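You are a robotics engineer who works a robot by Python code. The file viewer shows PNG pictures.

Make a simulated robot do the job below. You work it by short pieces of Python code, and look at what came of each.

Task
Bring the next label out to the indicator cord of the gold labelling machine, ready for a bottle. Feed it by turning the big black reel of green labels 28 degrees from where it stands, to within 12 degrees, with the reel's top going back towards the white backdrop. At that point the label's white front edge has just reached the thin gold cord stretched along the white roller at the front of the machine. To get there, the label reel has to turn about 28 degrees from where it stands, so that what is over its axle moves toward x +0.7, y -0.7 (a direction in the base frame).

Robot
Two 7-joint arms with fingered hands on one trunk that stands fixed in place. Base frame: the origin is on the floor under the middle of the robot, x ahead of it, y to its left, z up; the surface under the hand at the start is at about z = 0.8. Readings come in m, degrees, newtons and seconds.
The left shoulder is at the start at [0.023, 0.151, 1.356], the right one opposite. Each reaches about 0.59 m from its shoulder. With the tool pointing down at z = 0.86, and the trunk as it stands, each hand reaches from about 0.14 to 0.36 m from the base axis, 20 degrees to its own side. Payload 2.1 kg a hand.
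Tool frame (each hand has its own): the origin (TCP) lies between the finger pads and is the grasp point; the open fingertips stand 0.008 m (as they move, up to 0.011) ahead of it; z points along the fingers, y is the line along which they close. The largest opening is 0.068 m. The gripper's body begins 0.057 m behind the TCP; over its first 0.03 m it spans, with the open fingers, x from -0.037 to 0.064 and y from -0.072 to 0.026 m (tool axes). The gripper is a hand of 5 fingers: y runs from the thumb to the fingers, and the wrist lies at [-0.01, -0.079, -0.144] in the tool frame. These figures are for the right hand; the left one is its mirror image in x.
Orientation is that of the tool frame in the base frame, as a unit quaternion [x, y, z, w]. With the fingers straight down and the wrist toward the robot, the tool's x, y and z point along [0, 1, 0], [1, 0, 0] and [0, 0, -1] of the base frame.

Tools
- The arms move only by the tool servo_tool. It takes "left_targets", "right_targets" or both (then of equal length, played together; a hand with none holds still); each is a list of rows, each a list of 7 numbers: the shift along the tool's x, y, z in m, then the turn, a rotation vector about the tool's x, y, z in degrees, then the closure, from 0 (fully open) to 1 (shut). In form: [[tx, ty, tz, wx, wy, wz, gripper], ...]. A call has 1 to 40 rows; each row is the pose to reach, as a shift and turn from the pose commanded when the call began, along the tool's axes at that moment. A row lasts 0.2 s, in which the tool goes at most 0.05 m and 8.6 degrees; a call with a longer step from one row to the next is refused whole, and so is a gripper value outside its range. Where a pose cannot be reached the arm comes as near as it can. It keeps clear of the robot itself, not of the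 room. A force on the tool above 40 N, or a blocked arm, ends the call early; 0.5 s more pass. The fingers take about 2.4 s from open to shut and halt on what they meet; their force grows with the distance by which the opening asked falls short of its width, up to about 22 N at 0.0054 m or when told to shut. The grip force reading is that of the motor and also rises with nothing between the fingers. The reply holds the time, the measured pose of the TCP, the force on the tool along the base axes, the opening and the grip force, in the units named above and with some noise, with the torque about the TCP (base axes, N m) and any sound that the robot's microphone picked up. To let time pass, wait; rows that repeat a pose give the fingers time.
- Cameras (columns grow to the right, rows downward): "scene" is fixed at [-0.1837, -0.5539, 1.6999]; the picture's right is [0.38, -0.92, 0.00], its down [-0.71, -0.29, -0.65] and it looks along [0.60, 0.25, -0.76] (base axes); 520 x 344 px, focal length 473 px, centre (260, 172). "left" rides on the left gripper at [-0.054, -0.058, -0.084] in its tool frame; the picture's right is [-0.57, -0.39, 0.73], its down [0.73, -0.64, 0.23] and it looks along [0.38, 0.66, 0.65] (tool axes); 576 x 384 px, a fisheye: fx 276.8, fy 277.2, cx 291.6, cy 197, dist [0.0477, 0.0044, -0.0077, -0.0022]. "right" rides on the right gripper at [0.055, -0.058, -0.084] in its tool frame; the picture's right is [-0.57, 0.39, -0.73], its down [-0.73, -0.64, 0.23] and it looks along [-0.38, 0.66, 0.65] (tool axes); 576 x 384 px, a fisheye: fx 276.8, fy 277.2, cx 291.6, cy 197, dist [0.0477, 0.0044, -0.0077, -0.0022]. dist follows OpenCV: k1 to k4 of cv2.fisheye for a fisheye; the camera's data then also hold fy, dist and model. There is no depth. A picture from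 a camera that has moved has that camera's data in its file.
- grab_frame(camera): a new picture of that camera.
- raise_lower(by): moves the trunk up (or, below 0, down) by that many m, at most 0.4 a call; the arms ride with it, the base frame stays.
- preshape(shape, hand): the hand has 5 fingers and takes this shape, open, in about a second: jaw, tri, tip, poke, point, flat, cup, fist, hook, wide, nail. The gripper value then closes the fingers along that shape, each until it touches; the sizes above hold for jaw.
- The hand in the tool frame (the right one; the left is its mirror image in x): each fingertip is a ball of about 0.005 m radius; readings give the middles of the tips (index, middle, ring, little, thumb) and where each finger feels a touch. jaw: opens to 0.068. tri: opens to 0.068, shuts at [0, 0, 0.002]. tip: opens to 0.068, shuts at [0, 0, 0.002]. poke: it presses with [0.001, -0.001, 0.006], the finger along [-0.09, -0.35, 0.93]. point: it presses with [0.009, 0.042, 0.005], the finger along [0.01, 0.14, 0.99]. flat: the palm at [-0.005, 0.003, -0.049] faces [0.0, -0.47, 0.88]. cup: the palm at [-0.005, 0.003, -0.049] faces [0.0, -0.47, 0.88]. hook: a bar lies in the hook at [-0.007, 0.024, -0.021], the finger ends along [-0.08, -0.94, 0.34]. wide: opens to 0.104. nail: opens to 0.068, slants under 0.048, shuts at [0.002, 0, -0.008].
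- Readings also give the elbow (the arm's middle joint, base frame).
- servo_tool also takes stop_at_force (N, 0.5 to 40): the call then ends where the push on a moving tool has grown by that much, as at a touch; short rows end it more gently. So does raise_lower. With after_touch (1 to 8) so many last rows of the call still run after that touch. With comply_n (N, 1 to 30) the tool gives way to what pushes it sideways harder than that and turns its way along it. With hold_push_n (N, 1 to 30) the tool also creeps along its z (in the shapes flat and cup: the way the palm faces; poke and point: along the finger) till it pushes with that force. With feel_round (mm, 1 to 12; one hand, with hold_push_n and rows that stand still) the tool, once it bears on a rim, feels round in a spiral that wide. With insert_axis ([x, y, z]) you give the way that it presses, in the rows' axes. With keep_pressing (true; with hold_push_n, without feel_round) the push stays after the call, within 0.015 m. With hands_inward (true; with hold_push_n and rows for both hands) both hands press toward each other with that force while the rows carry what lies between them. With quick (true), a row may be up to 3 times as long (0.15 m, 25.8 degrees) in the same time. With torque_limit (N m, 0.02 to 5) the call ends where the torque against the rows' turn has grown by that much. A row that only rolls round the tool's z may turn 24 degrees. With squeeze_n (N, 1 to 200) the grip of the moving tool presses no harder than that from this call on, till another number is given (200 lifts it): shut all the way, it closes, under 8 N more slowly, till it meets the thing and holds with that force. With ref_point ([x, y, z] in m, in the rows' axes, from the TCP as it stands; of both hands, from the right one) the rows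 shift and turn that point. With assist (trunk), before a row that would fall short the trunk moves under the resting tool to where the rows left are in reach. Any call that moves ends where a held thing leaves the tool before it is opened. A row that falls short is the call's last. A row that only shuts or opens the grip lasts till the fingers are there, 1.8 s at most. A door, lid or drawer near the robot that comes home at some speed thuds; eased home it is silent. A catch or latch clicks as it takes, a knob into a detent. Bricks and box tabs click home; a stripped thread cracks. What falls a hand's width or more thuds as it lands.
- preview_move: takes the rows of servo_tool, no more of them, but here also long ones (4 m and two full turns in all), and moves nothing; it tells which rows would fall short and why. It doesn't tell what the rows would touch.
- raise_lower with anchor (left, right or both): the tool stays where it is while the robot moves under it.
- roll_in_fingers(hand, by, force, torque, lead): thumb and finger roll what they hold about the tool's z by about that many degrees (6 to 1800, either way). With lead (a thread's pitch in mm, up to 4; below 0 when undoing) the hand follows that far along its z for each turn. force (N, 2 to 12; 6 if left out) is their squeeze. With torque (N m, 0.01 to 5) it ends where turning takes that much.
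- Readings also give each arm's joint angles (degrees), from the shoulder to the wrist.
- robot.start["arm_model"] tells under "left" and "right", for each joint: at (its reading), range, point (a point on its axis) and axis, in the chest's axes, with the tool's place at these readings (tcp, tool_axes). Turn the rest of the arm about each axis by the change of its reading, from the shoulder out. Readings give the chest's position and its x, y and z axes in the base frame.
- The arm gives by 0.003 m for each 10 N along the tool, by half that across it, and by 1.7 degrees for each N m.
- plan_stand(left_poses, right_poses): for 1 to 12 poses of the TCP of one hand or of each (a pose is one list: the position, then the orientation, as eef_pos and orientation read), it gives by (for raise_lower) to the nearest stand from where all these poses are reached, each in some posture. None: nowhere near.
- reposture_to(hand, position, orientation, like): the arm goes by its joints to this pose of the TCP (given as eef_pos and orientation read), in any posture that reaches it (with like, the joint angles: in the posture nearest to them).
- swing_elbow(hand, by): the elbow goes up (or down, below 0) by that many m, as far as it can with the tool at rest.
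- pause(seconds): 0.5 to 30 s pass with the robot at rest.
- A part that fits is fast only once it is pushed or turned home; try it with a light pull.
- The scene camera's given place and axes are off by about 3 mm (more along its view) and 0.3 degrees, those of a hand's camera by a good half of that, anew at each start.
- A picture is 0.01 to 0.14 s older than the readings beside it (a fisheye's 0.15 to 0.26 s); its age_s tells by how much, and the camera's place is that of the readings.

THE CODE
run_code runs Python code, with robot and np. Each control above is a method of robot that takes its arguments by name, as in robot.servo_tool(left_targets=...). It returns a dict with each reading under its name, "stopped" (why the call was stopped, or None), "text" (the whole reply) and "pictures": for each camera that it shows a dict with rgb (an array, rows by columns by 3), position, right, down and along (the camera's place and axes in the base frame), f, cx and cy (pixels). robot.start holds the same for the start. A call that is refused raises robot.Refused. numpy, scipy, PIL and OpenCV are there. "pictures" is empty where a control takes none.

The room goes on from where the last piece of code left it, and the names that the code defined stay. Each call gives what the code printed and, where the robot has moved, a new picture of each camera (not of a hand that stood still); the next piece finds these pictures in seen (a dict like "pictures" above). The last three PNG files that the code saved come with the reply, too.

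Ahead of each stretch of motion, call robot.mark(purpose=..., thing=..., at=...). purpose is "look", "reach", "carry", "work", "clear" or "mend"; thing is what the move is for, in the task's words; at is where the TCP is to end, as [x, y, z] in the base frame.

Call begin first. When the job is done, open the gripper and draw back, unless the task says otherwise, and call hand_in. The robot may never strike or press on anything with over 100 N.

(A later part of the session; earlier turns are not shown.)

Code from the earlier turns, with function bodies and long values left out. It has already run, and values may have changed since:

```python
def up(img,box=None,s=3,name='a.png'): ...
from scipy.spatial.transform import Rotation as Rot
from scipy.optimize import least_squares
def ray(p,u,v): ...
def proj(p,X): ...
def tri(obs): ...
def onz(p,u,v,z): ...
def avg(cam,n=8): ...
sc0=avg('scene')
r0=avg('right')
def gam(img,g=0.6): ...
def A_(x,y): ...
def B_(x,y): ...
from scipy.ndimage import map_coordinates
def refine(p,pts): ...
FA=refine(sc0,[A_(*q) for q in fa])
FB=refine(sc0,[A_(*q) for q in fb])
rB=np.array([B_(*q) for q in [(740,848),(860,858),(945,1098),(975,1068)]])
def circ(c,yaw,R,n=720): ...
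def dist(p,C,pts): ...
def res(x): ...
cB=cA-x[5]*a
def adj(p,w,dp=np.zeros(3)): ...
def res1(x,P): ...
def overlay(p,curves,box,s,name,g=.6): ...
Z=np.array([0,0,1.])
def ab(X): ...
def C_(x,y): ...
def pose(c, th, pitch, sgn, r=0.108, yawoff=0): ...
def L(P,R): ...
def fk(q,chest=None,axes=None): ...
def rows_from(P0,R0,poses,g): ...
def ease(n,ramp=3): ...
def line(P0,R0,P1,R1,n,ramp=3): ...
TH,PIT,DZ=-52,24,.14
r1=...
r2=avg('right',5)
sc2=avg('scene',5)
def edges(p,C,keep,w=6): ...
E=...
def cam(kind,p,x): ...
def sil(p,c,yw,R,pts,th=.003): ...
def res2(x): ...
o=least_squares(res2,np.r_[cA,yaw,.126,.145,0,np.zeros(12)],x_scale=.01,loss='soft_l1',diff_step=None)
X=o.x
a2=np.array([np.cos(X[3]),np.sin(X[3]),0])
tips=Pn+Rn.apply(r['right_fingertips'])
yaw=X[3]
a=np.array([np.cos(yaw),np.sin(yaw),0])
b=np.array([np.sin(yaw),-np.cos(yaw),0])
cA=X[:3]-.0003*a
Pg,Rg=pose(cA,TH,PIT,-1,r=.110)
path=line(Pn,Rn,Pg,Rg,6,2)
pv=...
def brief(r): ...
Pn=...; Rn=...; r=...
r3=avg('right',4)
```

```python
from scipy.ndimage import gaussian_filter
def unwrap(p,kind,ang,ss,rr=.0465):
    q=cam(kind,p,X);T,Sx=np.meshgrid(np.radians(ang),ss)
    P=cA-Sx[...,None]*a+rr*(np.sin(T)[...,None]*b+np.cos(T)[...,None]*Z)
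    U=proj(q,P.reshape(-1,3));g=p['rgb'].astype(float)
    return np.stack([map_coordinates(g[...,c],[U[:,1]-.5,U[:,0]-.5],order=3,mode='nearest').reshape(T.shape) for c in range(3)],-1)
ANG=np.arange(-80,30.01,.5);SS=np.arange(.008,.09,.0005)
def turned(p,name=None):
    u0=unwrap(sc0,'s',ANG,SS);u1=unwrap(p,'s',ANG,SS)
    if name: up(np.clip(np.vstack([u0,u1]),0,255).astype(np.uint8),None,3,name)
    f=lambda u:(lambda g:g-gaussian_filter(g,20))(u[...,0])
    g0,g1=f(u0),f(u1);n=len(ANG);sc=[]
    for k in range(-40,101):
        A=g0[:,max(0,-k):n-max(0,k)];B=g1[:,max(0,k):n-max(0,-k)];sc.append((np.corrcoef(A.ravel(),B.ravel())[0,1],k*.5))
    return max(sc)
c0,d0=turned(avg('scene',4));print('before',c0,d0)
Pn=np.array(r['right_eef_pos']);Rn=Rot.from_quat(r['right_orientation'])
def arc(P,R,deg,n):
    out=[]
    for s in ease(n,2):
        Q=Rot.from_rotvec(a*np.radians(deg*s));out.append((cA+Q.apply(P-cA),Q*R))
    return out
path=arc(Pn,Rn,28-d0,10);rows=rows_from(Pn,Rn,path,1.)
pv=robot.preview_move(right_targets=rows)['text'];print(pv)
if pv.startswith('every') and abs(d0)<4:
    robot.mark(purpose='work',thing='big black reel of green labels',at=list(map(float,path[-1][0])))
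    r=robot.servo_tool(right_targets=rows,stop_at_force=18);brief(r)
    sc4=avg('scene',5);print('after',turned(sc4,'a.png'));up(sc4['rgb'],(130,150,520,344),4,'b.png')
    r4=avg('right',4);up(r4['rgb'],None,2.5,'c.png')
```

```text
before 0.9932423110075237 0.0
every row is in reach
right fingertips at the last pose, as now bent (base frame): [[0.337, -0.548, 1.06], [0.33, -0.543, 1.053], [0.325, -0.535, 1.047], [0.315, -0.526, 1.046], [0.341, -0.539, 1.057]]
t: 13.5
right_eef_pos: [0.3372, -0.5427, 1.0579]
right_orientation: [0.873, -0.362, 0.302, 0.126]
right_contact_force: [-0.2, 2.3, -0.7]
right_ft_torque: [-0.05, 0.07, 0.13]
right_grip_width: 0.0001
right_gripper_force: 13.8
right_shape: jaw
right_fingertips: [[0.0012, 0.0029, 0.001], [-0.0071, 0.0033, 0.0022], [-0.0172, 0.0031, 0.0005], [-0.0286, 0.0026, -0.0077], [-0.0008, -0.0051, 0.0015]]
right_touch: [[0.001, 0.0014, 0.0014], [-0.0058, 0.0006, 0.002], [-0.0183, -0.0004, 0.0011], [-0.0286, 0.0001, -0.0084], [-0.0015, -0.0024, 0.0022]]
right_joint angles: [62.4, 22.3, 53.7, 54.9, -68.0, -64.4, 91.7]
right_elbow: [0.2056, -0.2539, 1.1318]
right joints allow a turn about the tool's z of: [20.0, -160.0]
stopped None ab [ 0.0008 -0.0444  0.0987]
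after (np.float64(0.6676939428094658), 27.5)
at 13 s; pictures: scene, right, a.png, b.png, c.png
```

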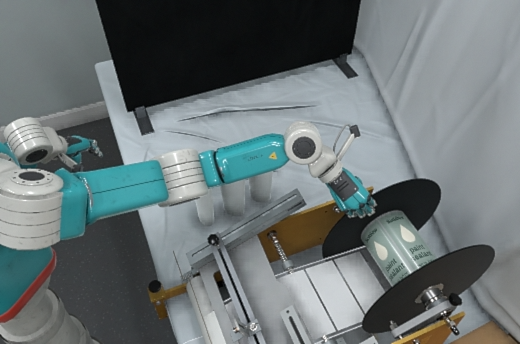

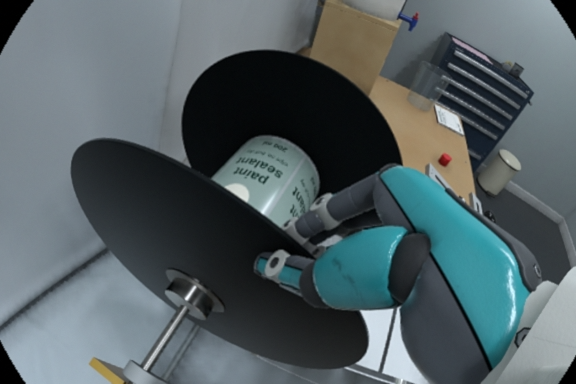

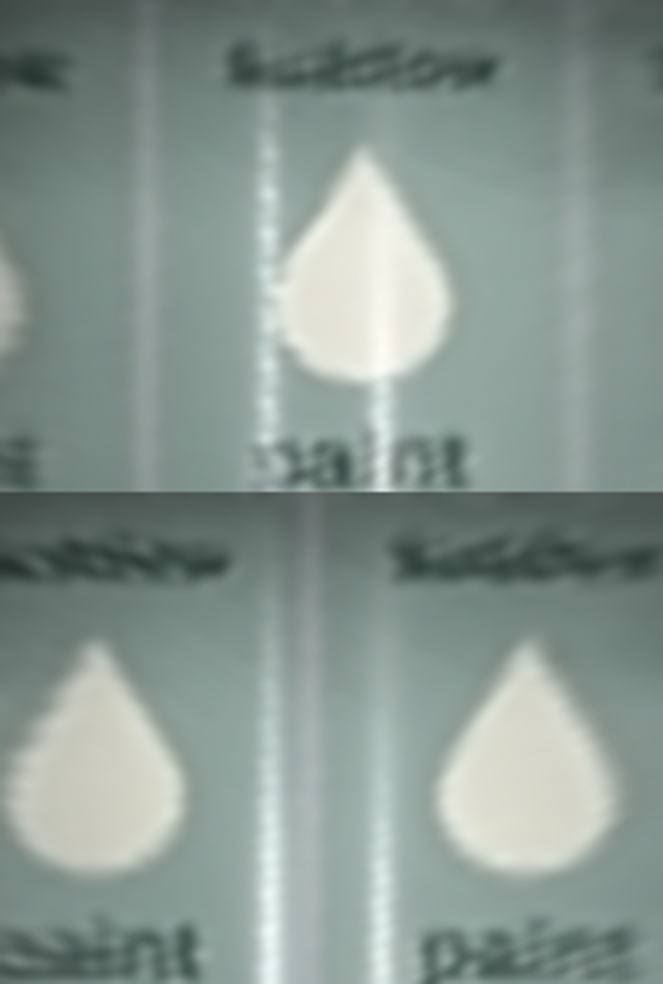

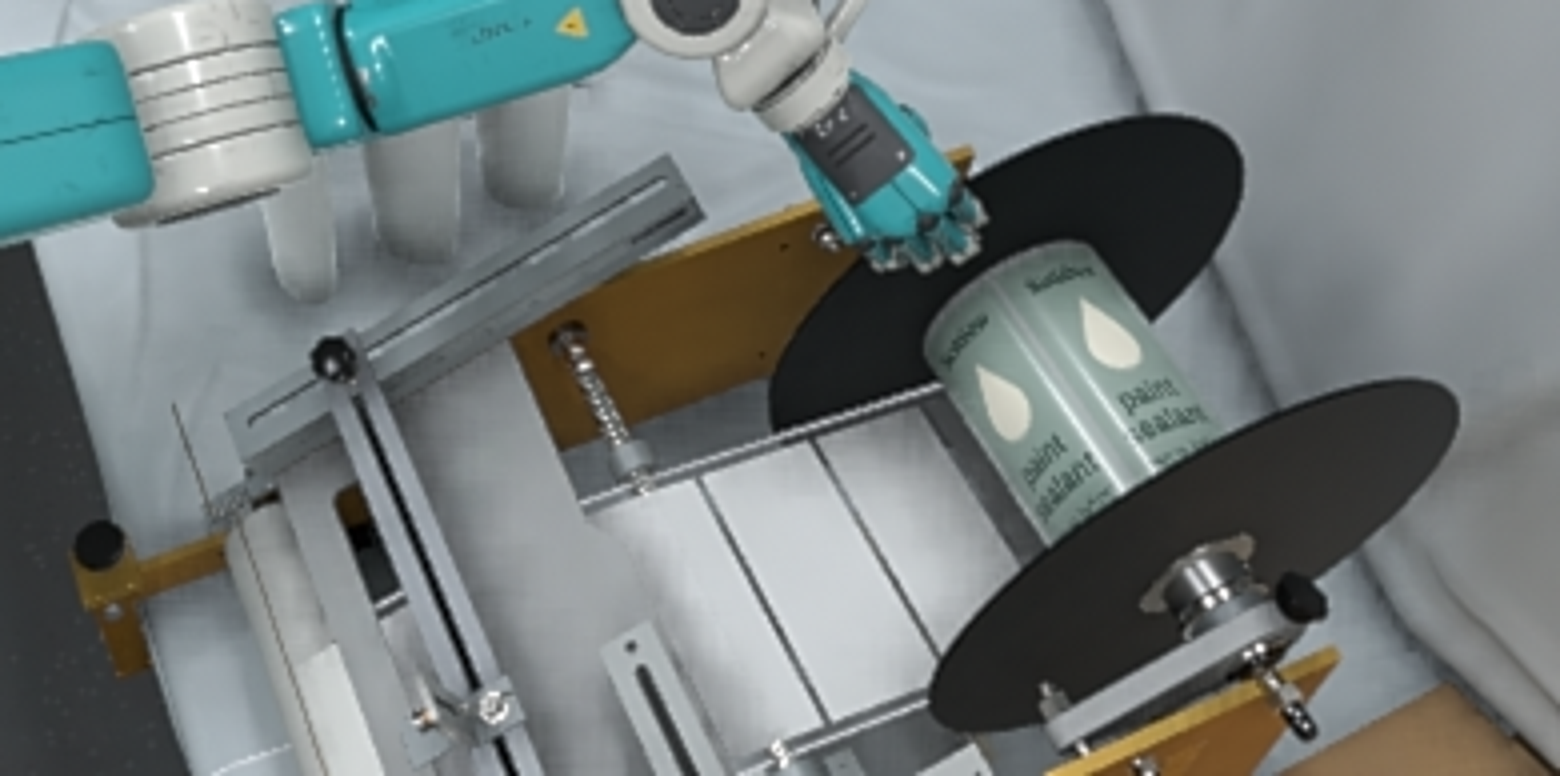

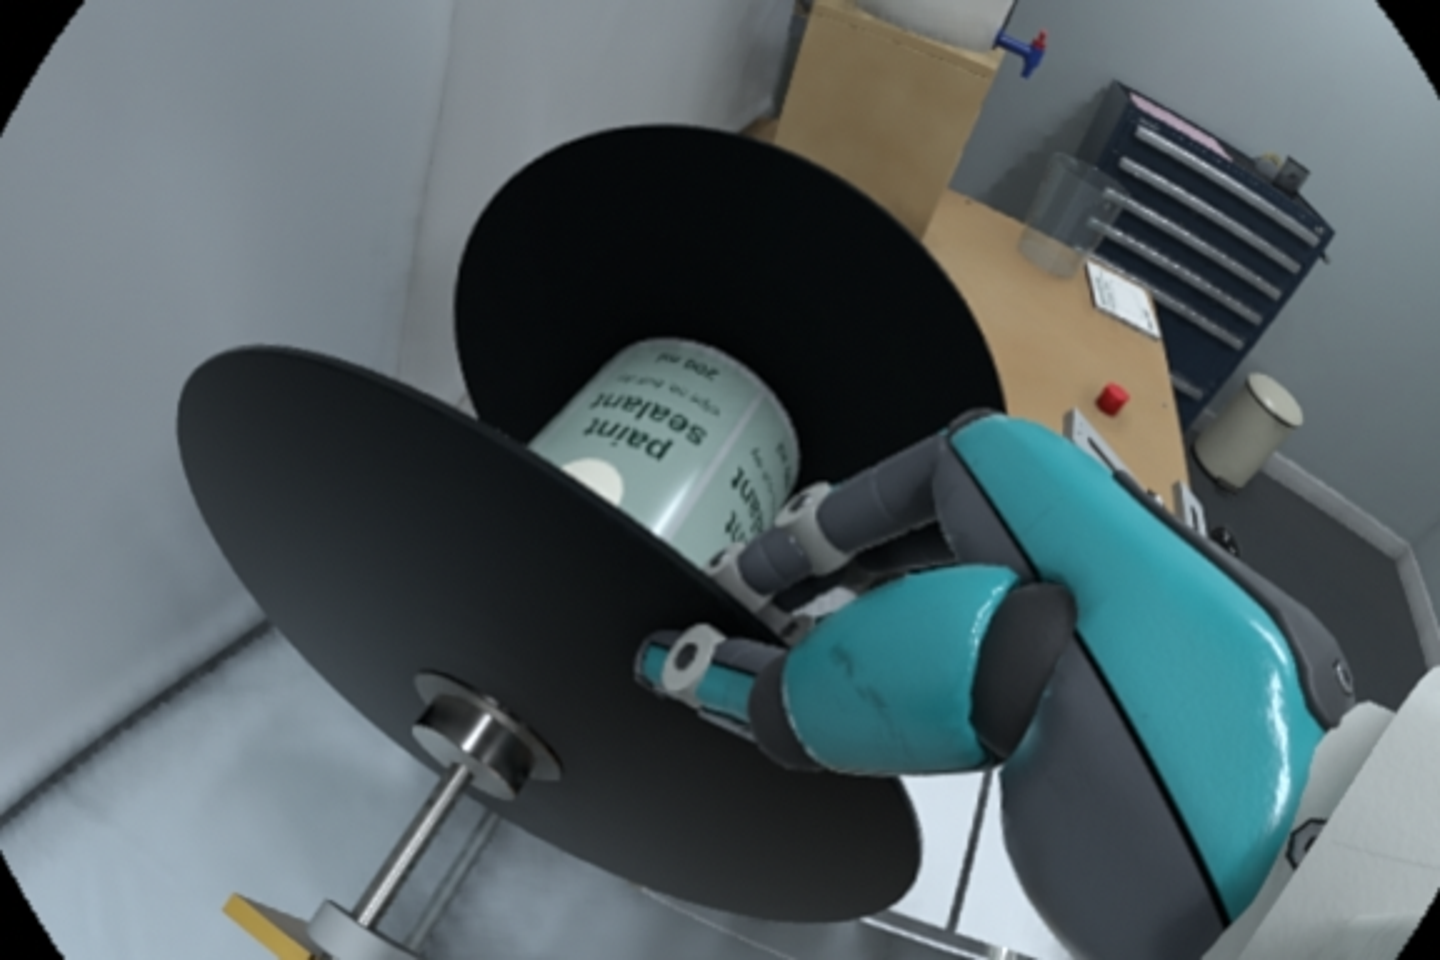

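```python
Pn=np.array(r['right_eef_pos']);Rn=Rot.from_quat(r['right_orientation'])
Pe=Pn-.085*b+.085*Z
rows=rows_from(Pn,Rn,line(Pn,Rn,Pe,Rn,7,2),np.linspace(.52,0,7))
pv=robot.preview_move(right_targets=rows)['text'];print(pv)
if pv.startswith('every'):
    robot.mark(purpose='clear',thing='big black reel of green labels',at=list(map(float,Pe)))
    r=robot.servo_tool(right_targets=[[0,0,0,0,0,0,.6]]+rows);brief(r)
    sc5=avg('scene',6);print('after release',turned(sc5));up(sc5['rgb'],None,3,'a.png')
    up(np.hstack([sc0['rgb'][260:344,160:260],sc5['rgb'][260:344,160:260]]),None,7,'b.png')
```

```text
every row is in reach
right fingertips at the last pose, as now bent (base frame): [[0.275, -0.486, 1.144], [0.271, -0.482, 1.138], [0.264, -0.475, 1.132], [0.254, -0.465, 1.132], [0.28, -0.479, 1.142]]
t: 16.4
right_eef_pos: [0.2779, -0.4828, 1.1447]
right_orientation: [0.872, -0.363, 0.302, 0.126]
right_contact_force: [0.1, 1.0, 0.0]
right_ft_torque: [-0.01, 0.01, 0.0]
right_grip_width: 0.0628
right_gripper_force: 0.1
right_shape: jaw
right_fingertips: [[0.004, 0.0378, 0.0023], [-0.007, 0.0386, 0.0029], [-0.0193, 0.0393, 0.0], [-0.028, 0.0354, -0.011], [0.0004, -0.039, 0.0011]]
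right_joint angles: [62.2, 9.4, 49.1, 99.2, -66.6, -83.9, 61.9]
right_elbow: [0.224, -0.2057, 1.1182]
right joints allow a turn about the tool's z of: [130.0, -210.0]
stopped None ab [ 0.0014 -0.1287  0.1855]
after release (np.float64(0.7084109751601048), 27.5)
at 16 s; pictures: scene, right, a.png, b.png
```

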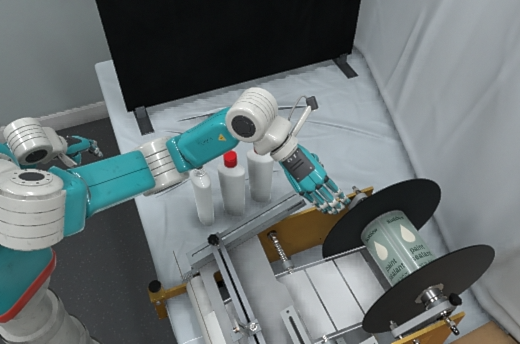

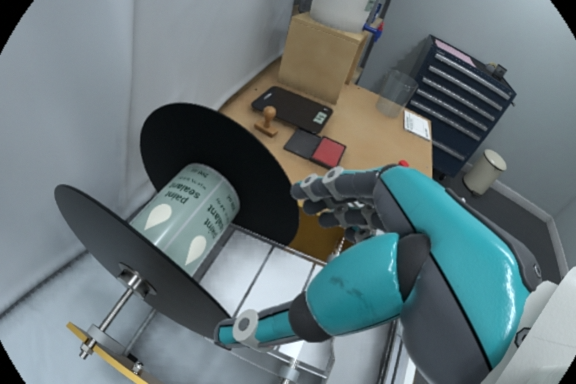

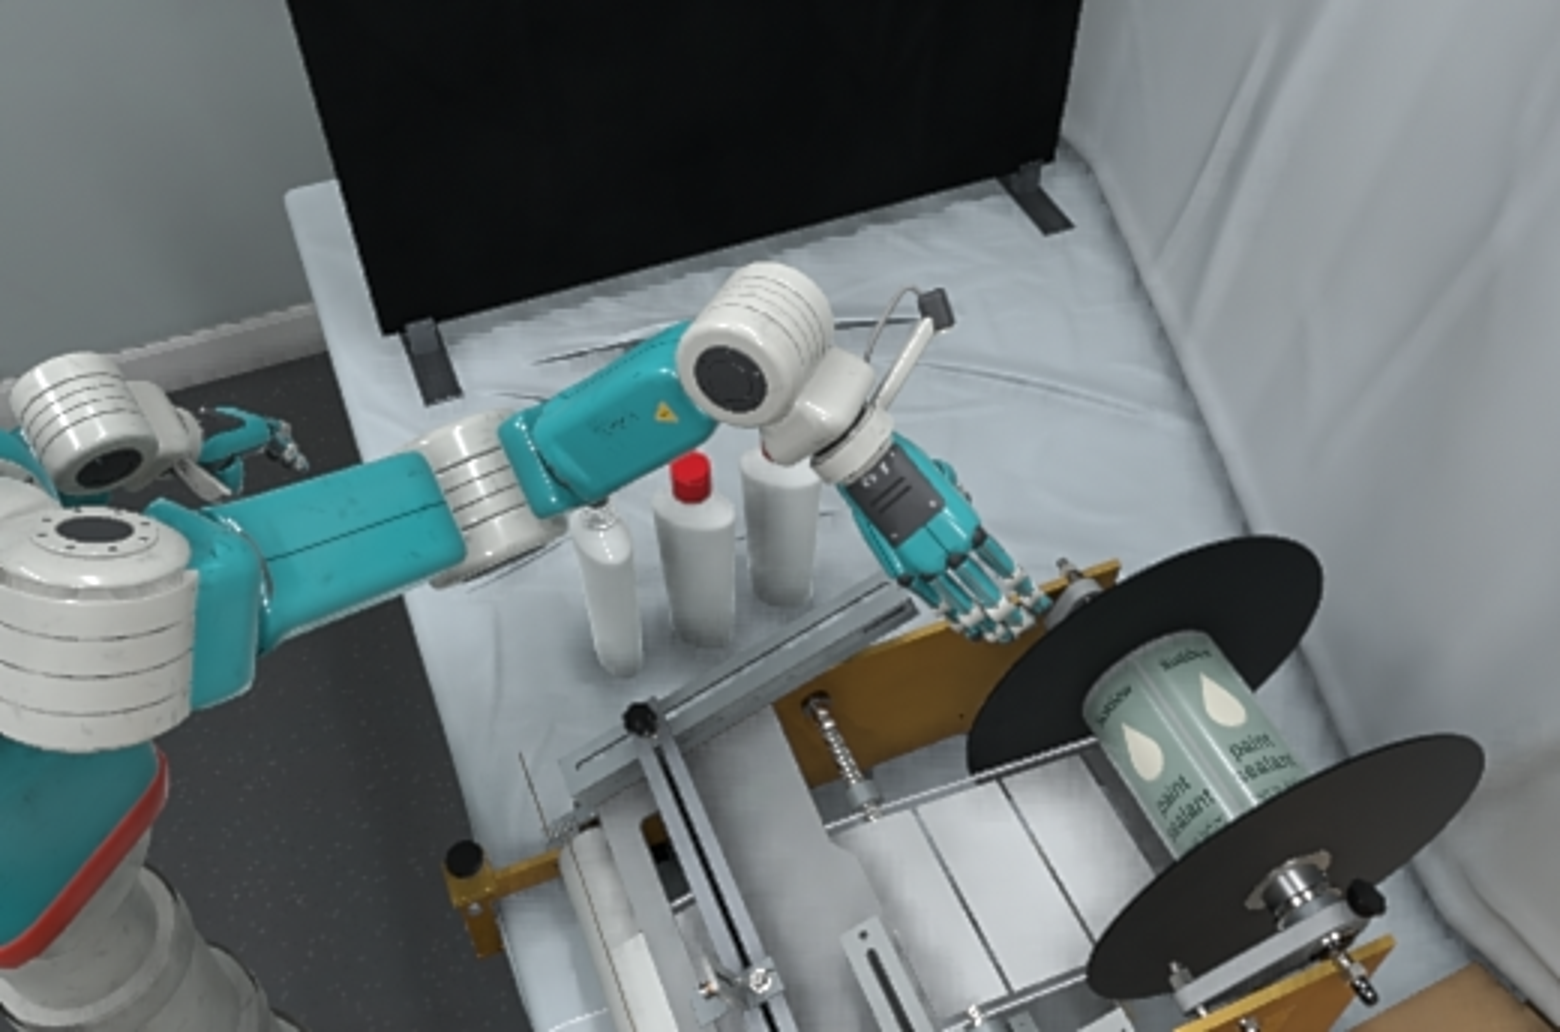

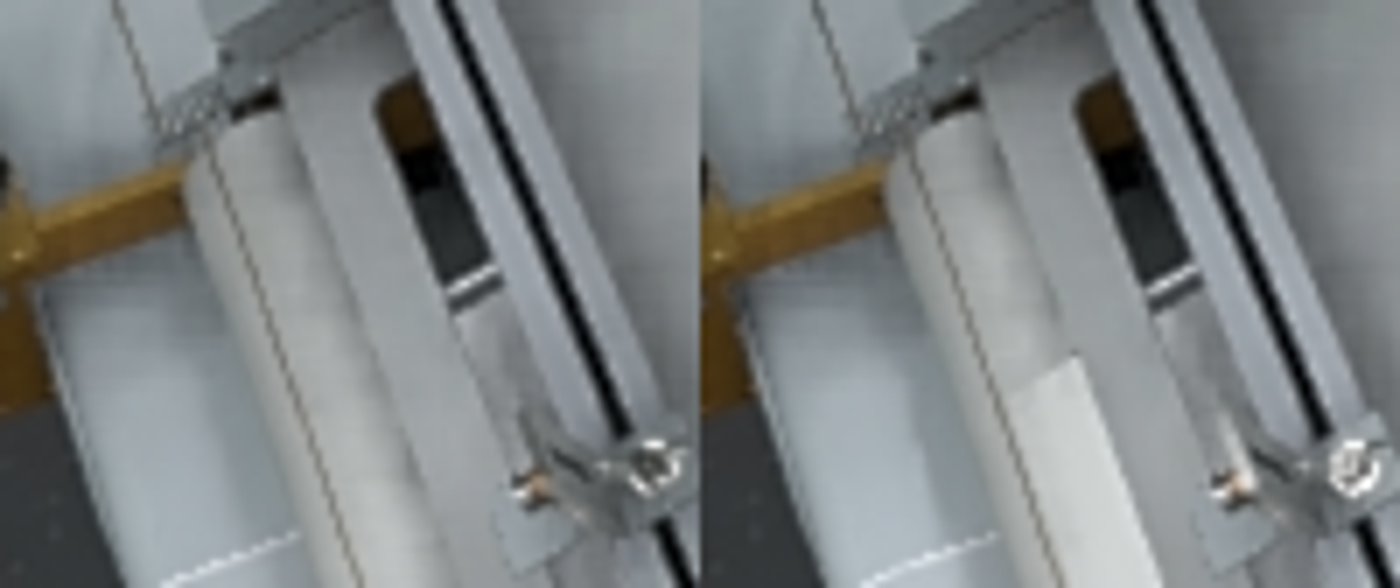

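Request:
hand_in()

```text
Handed in.
```

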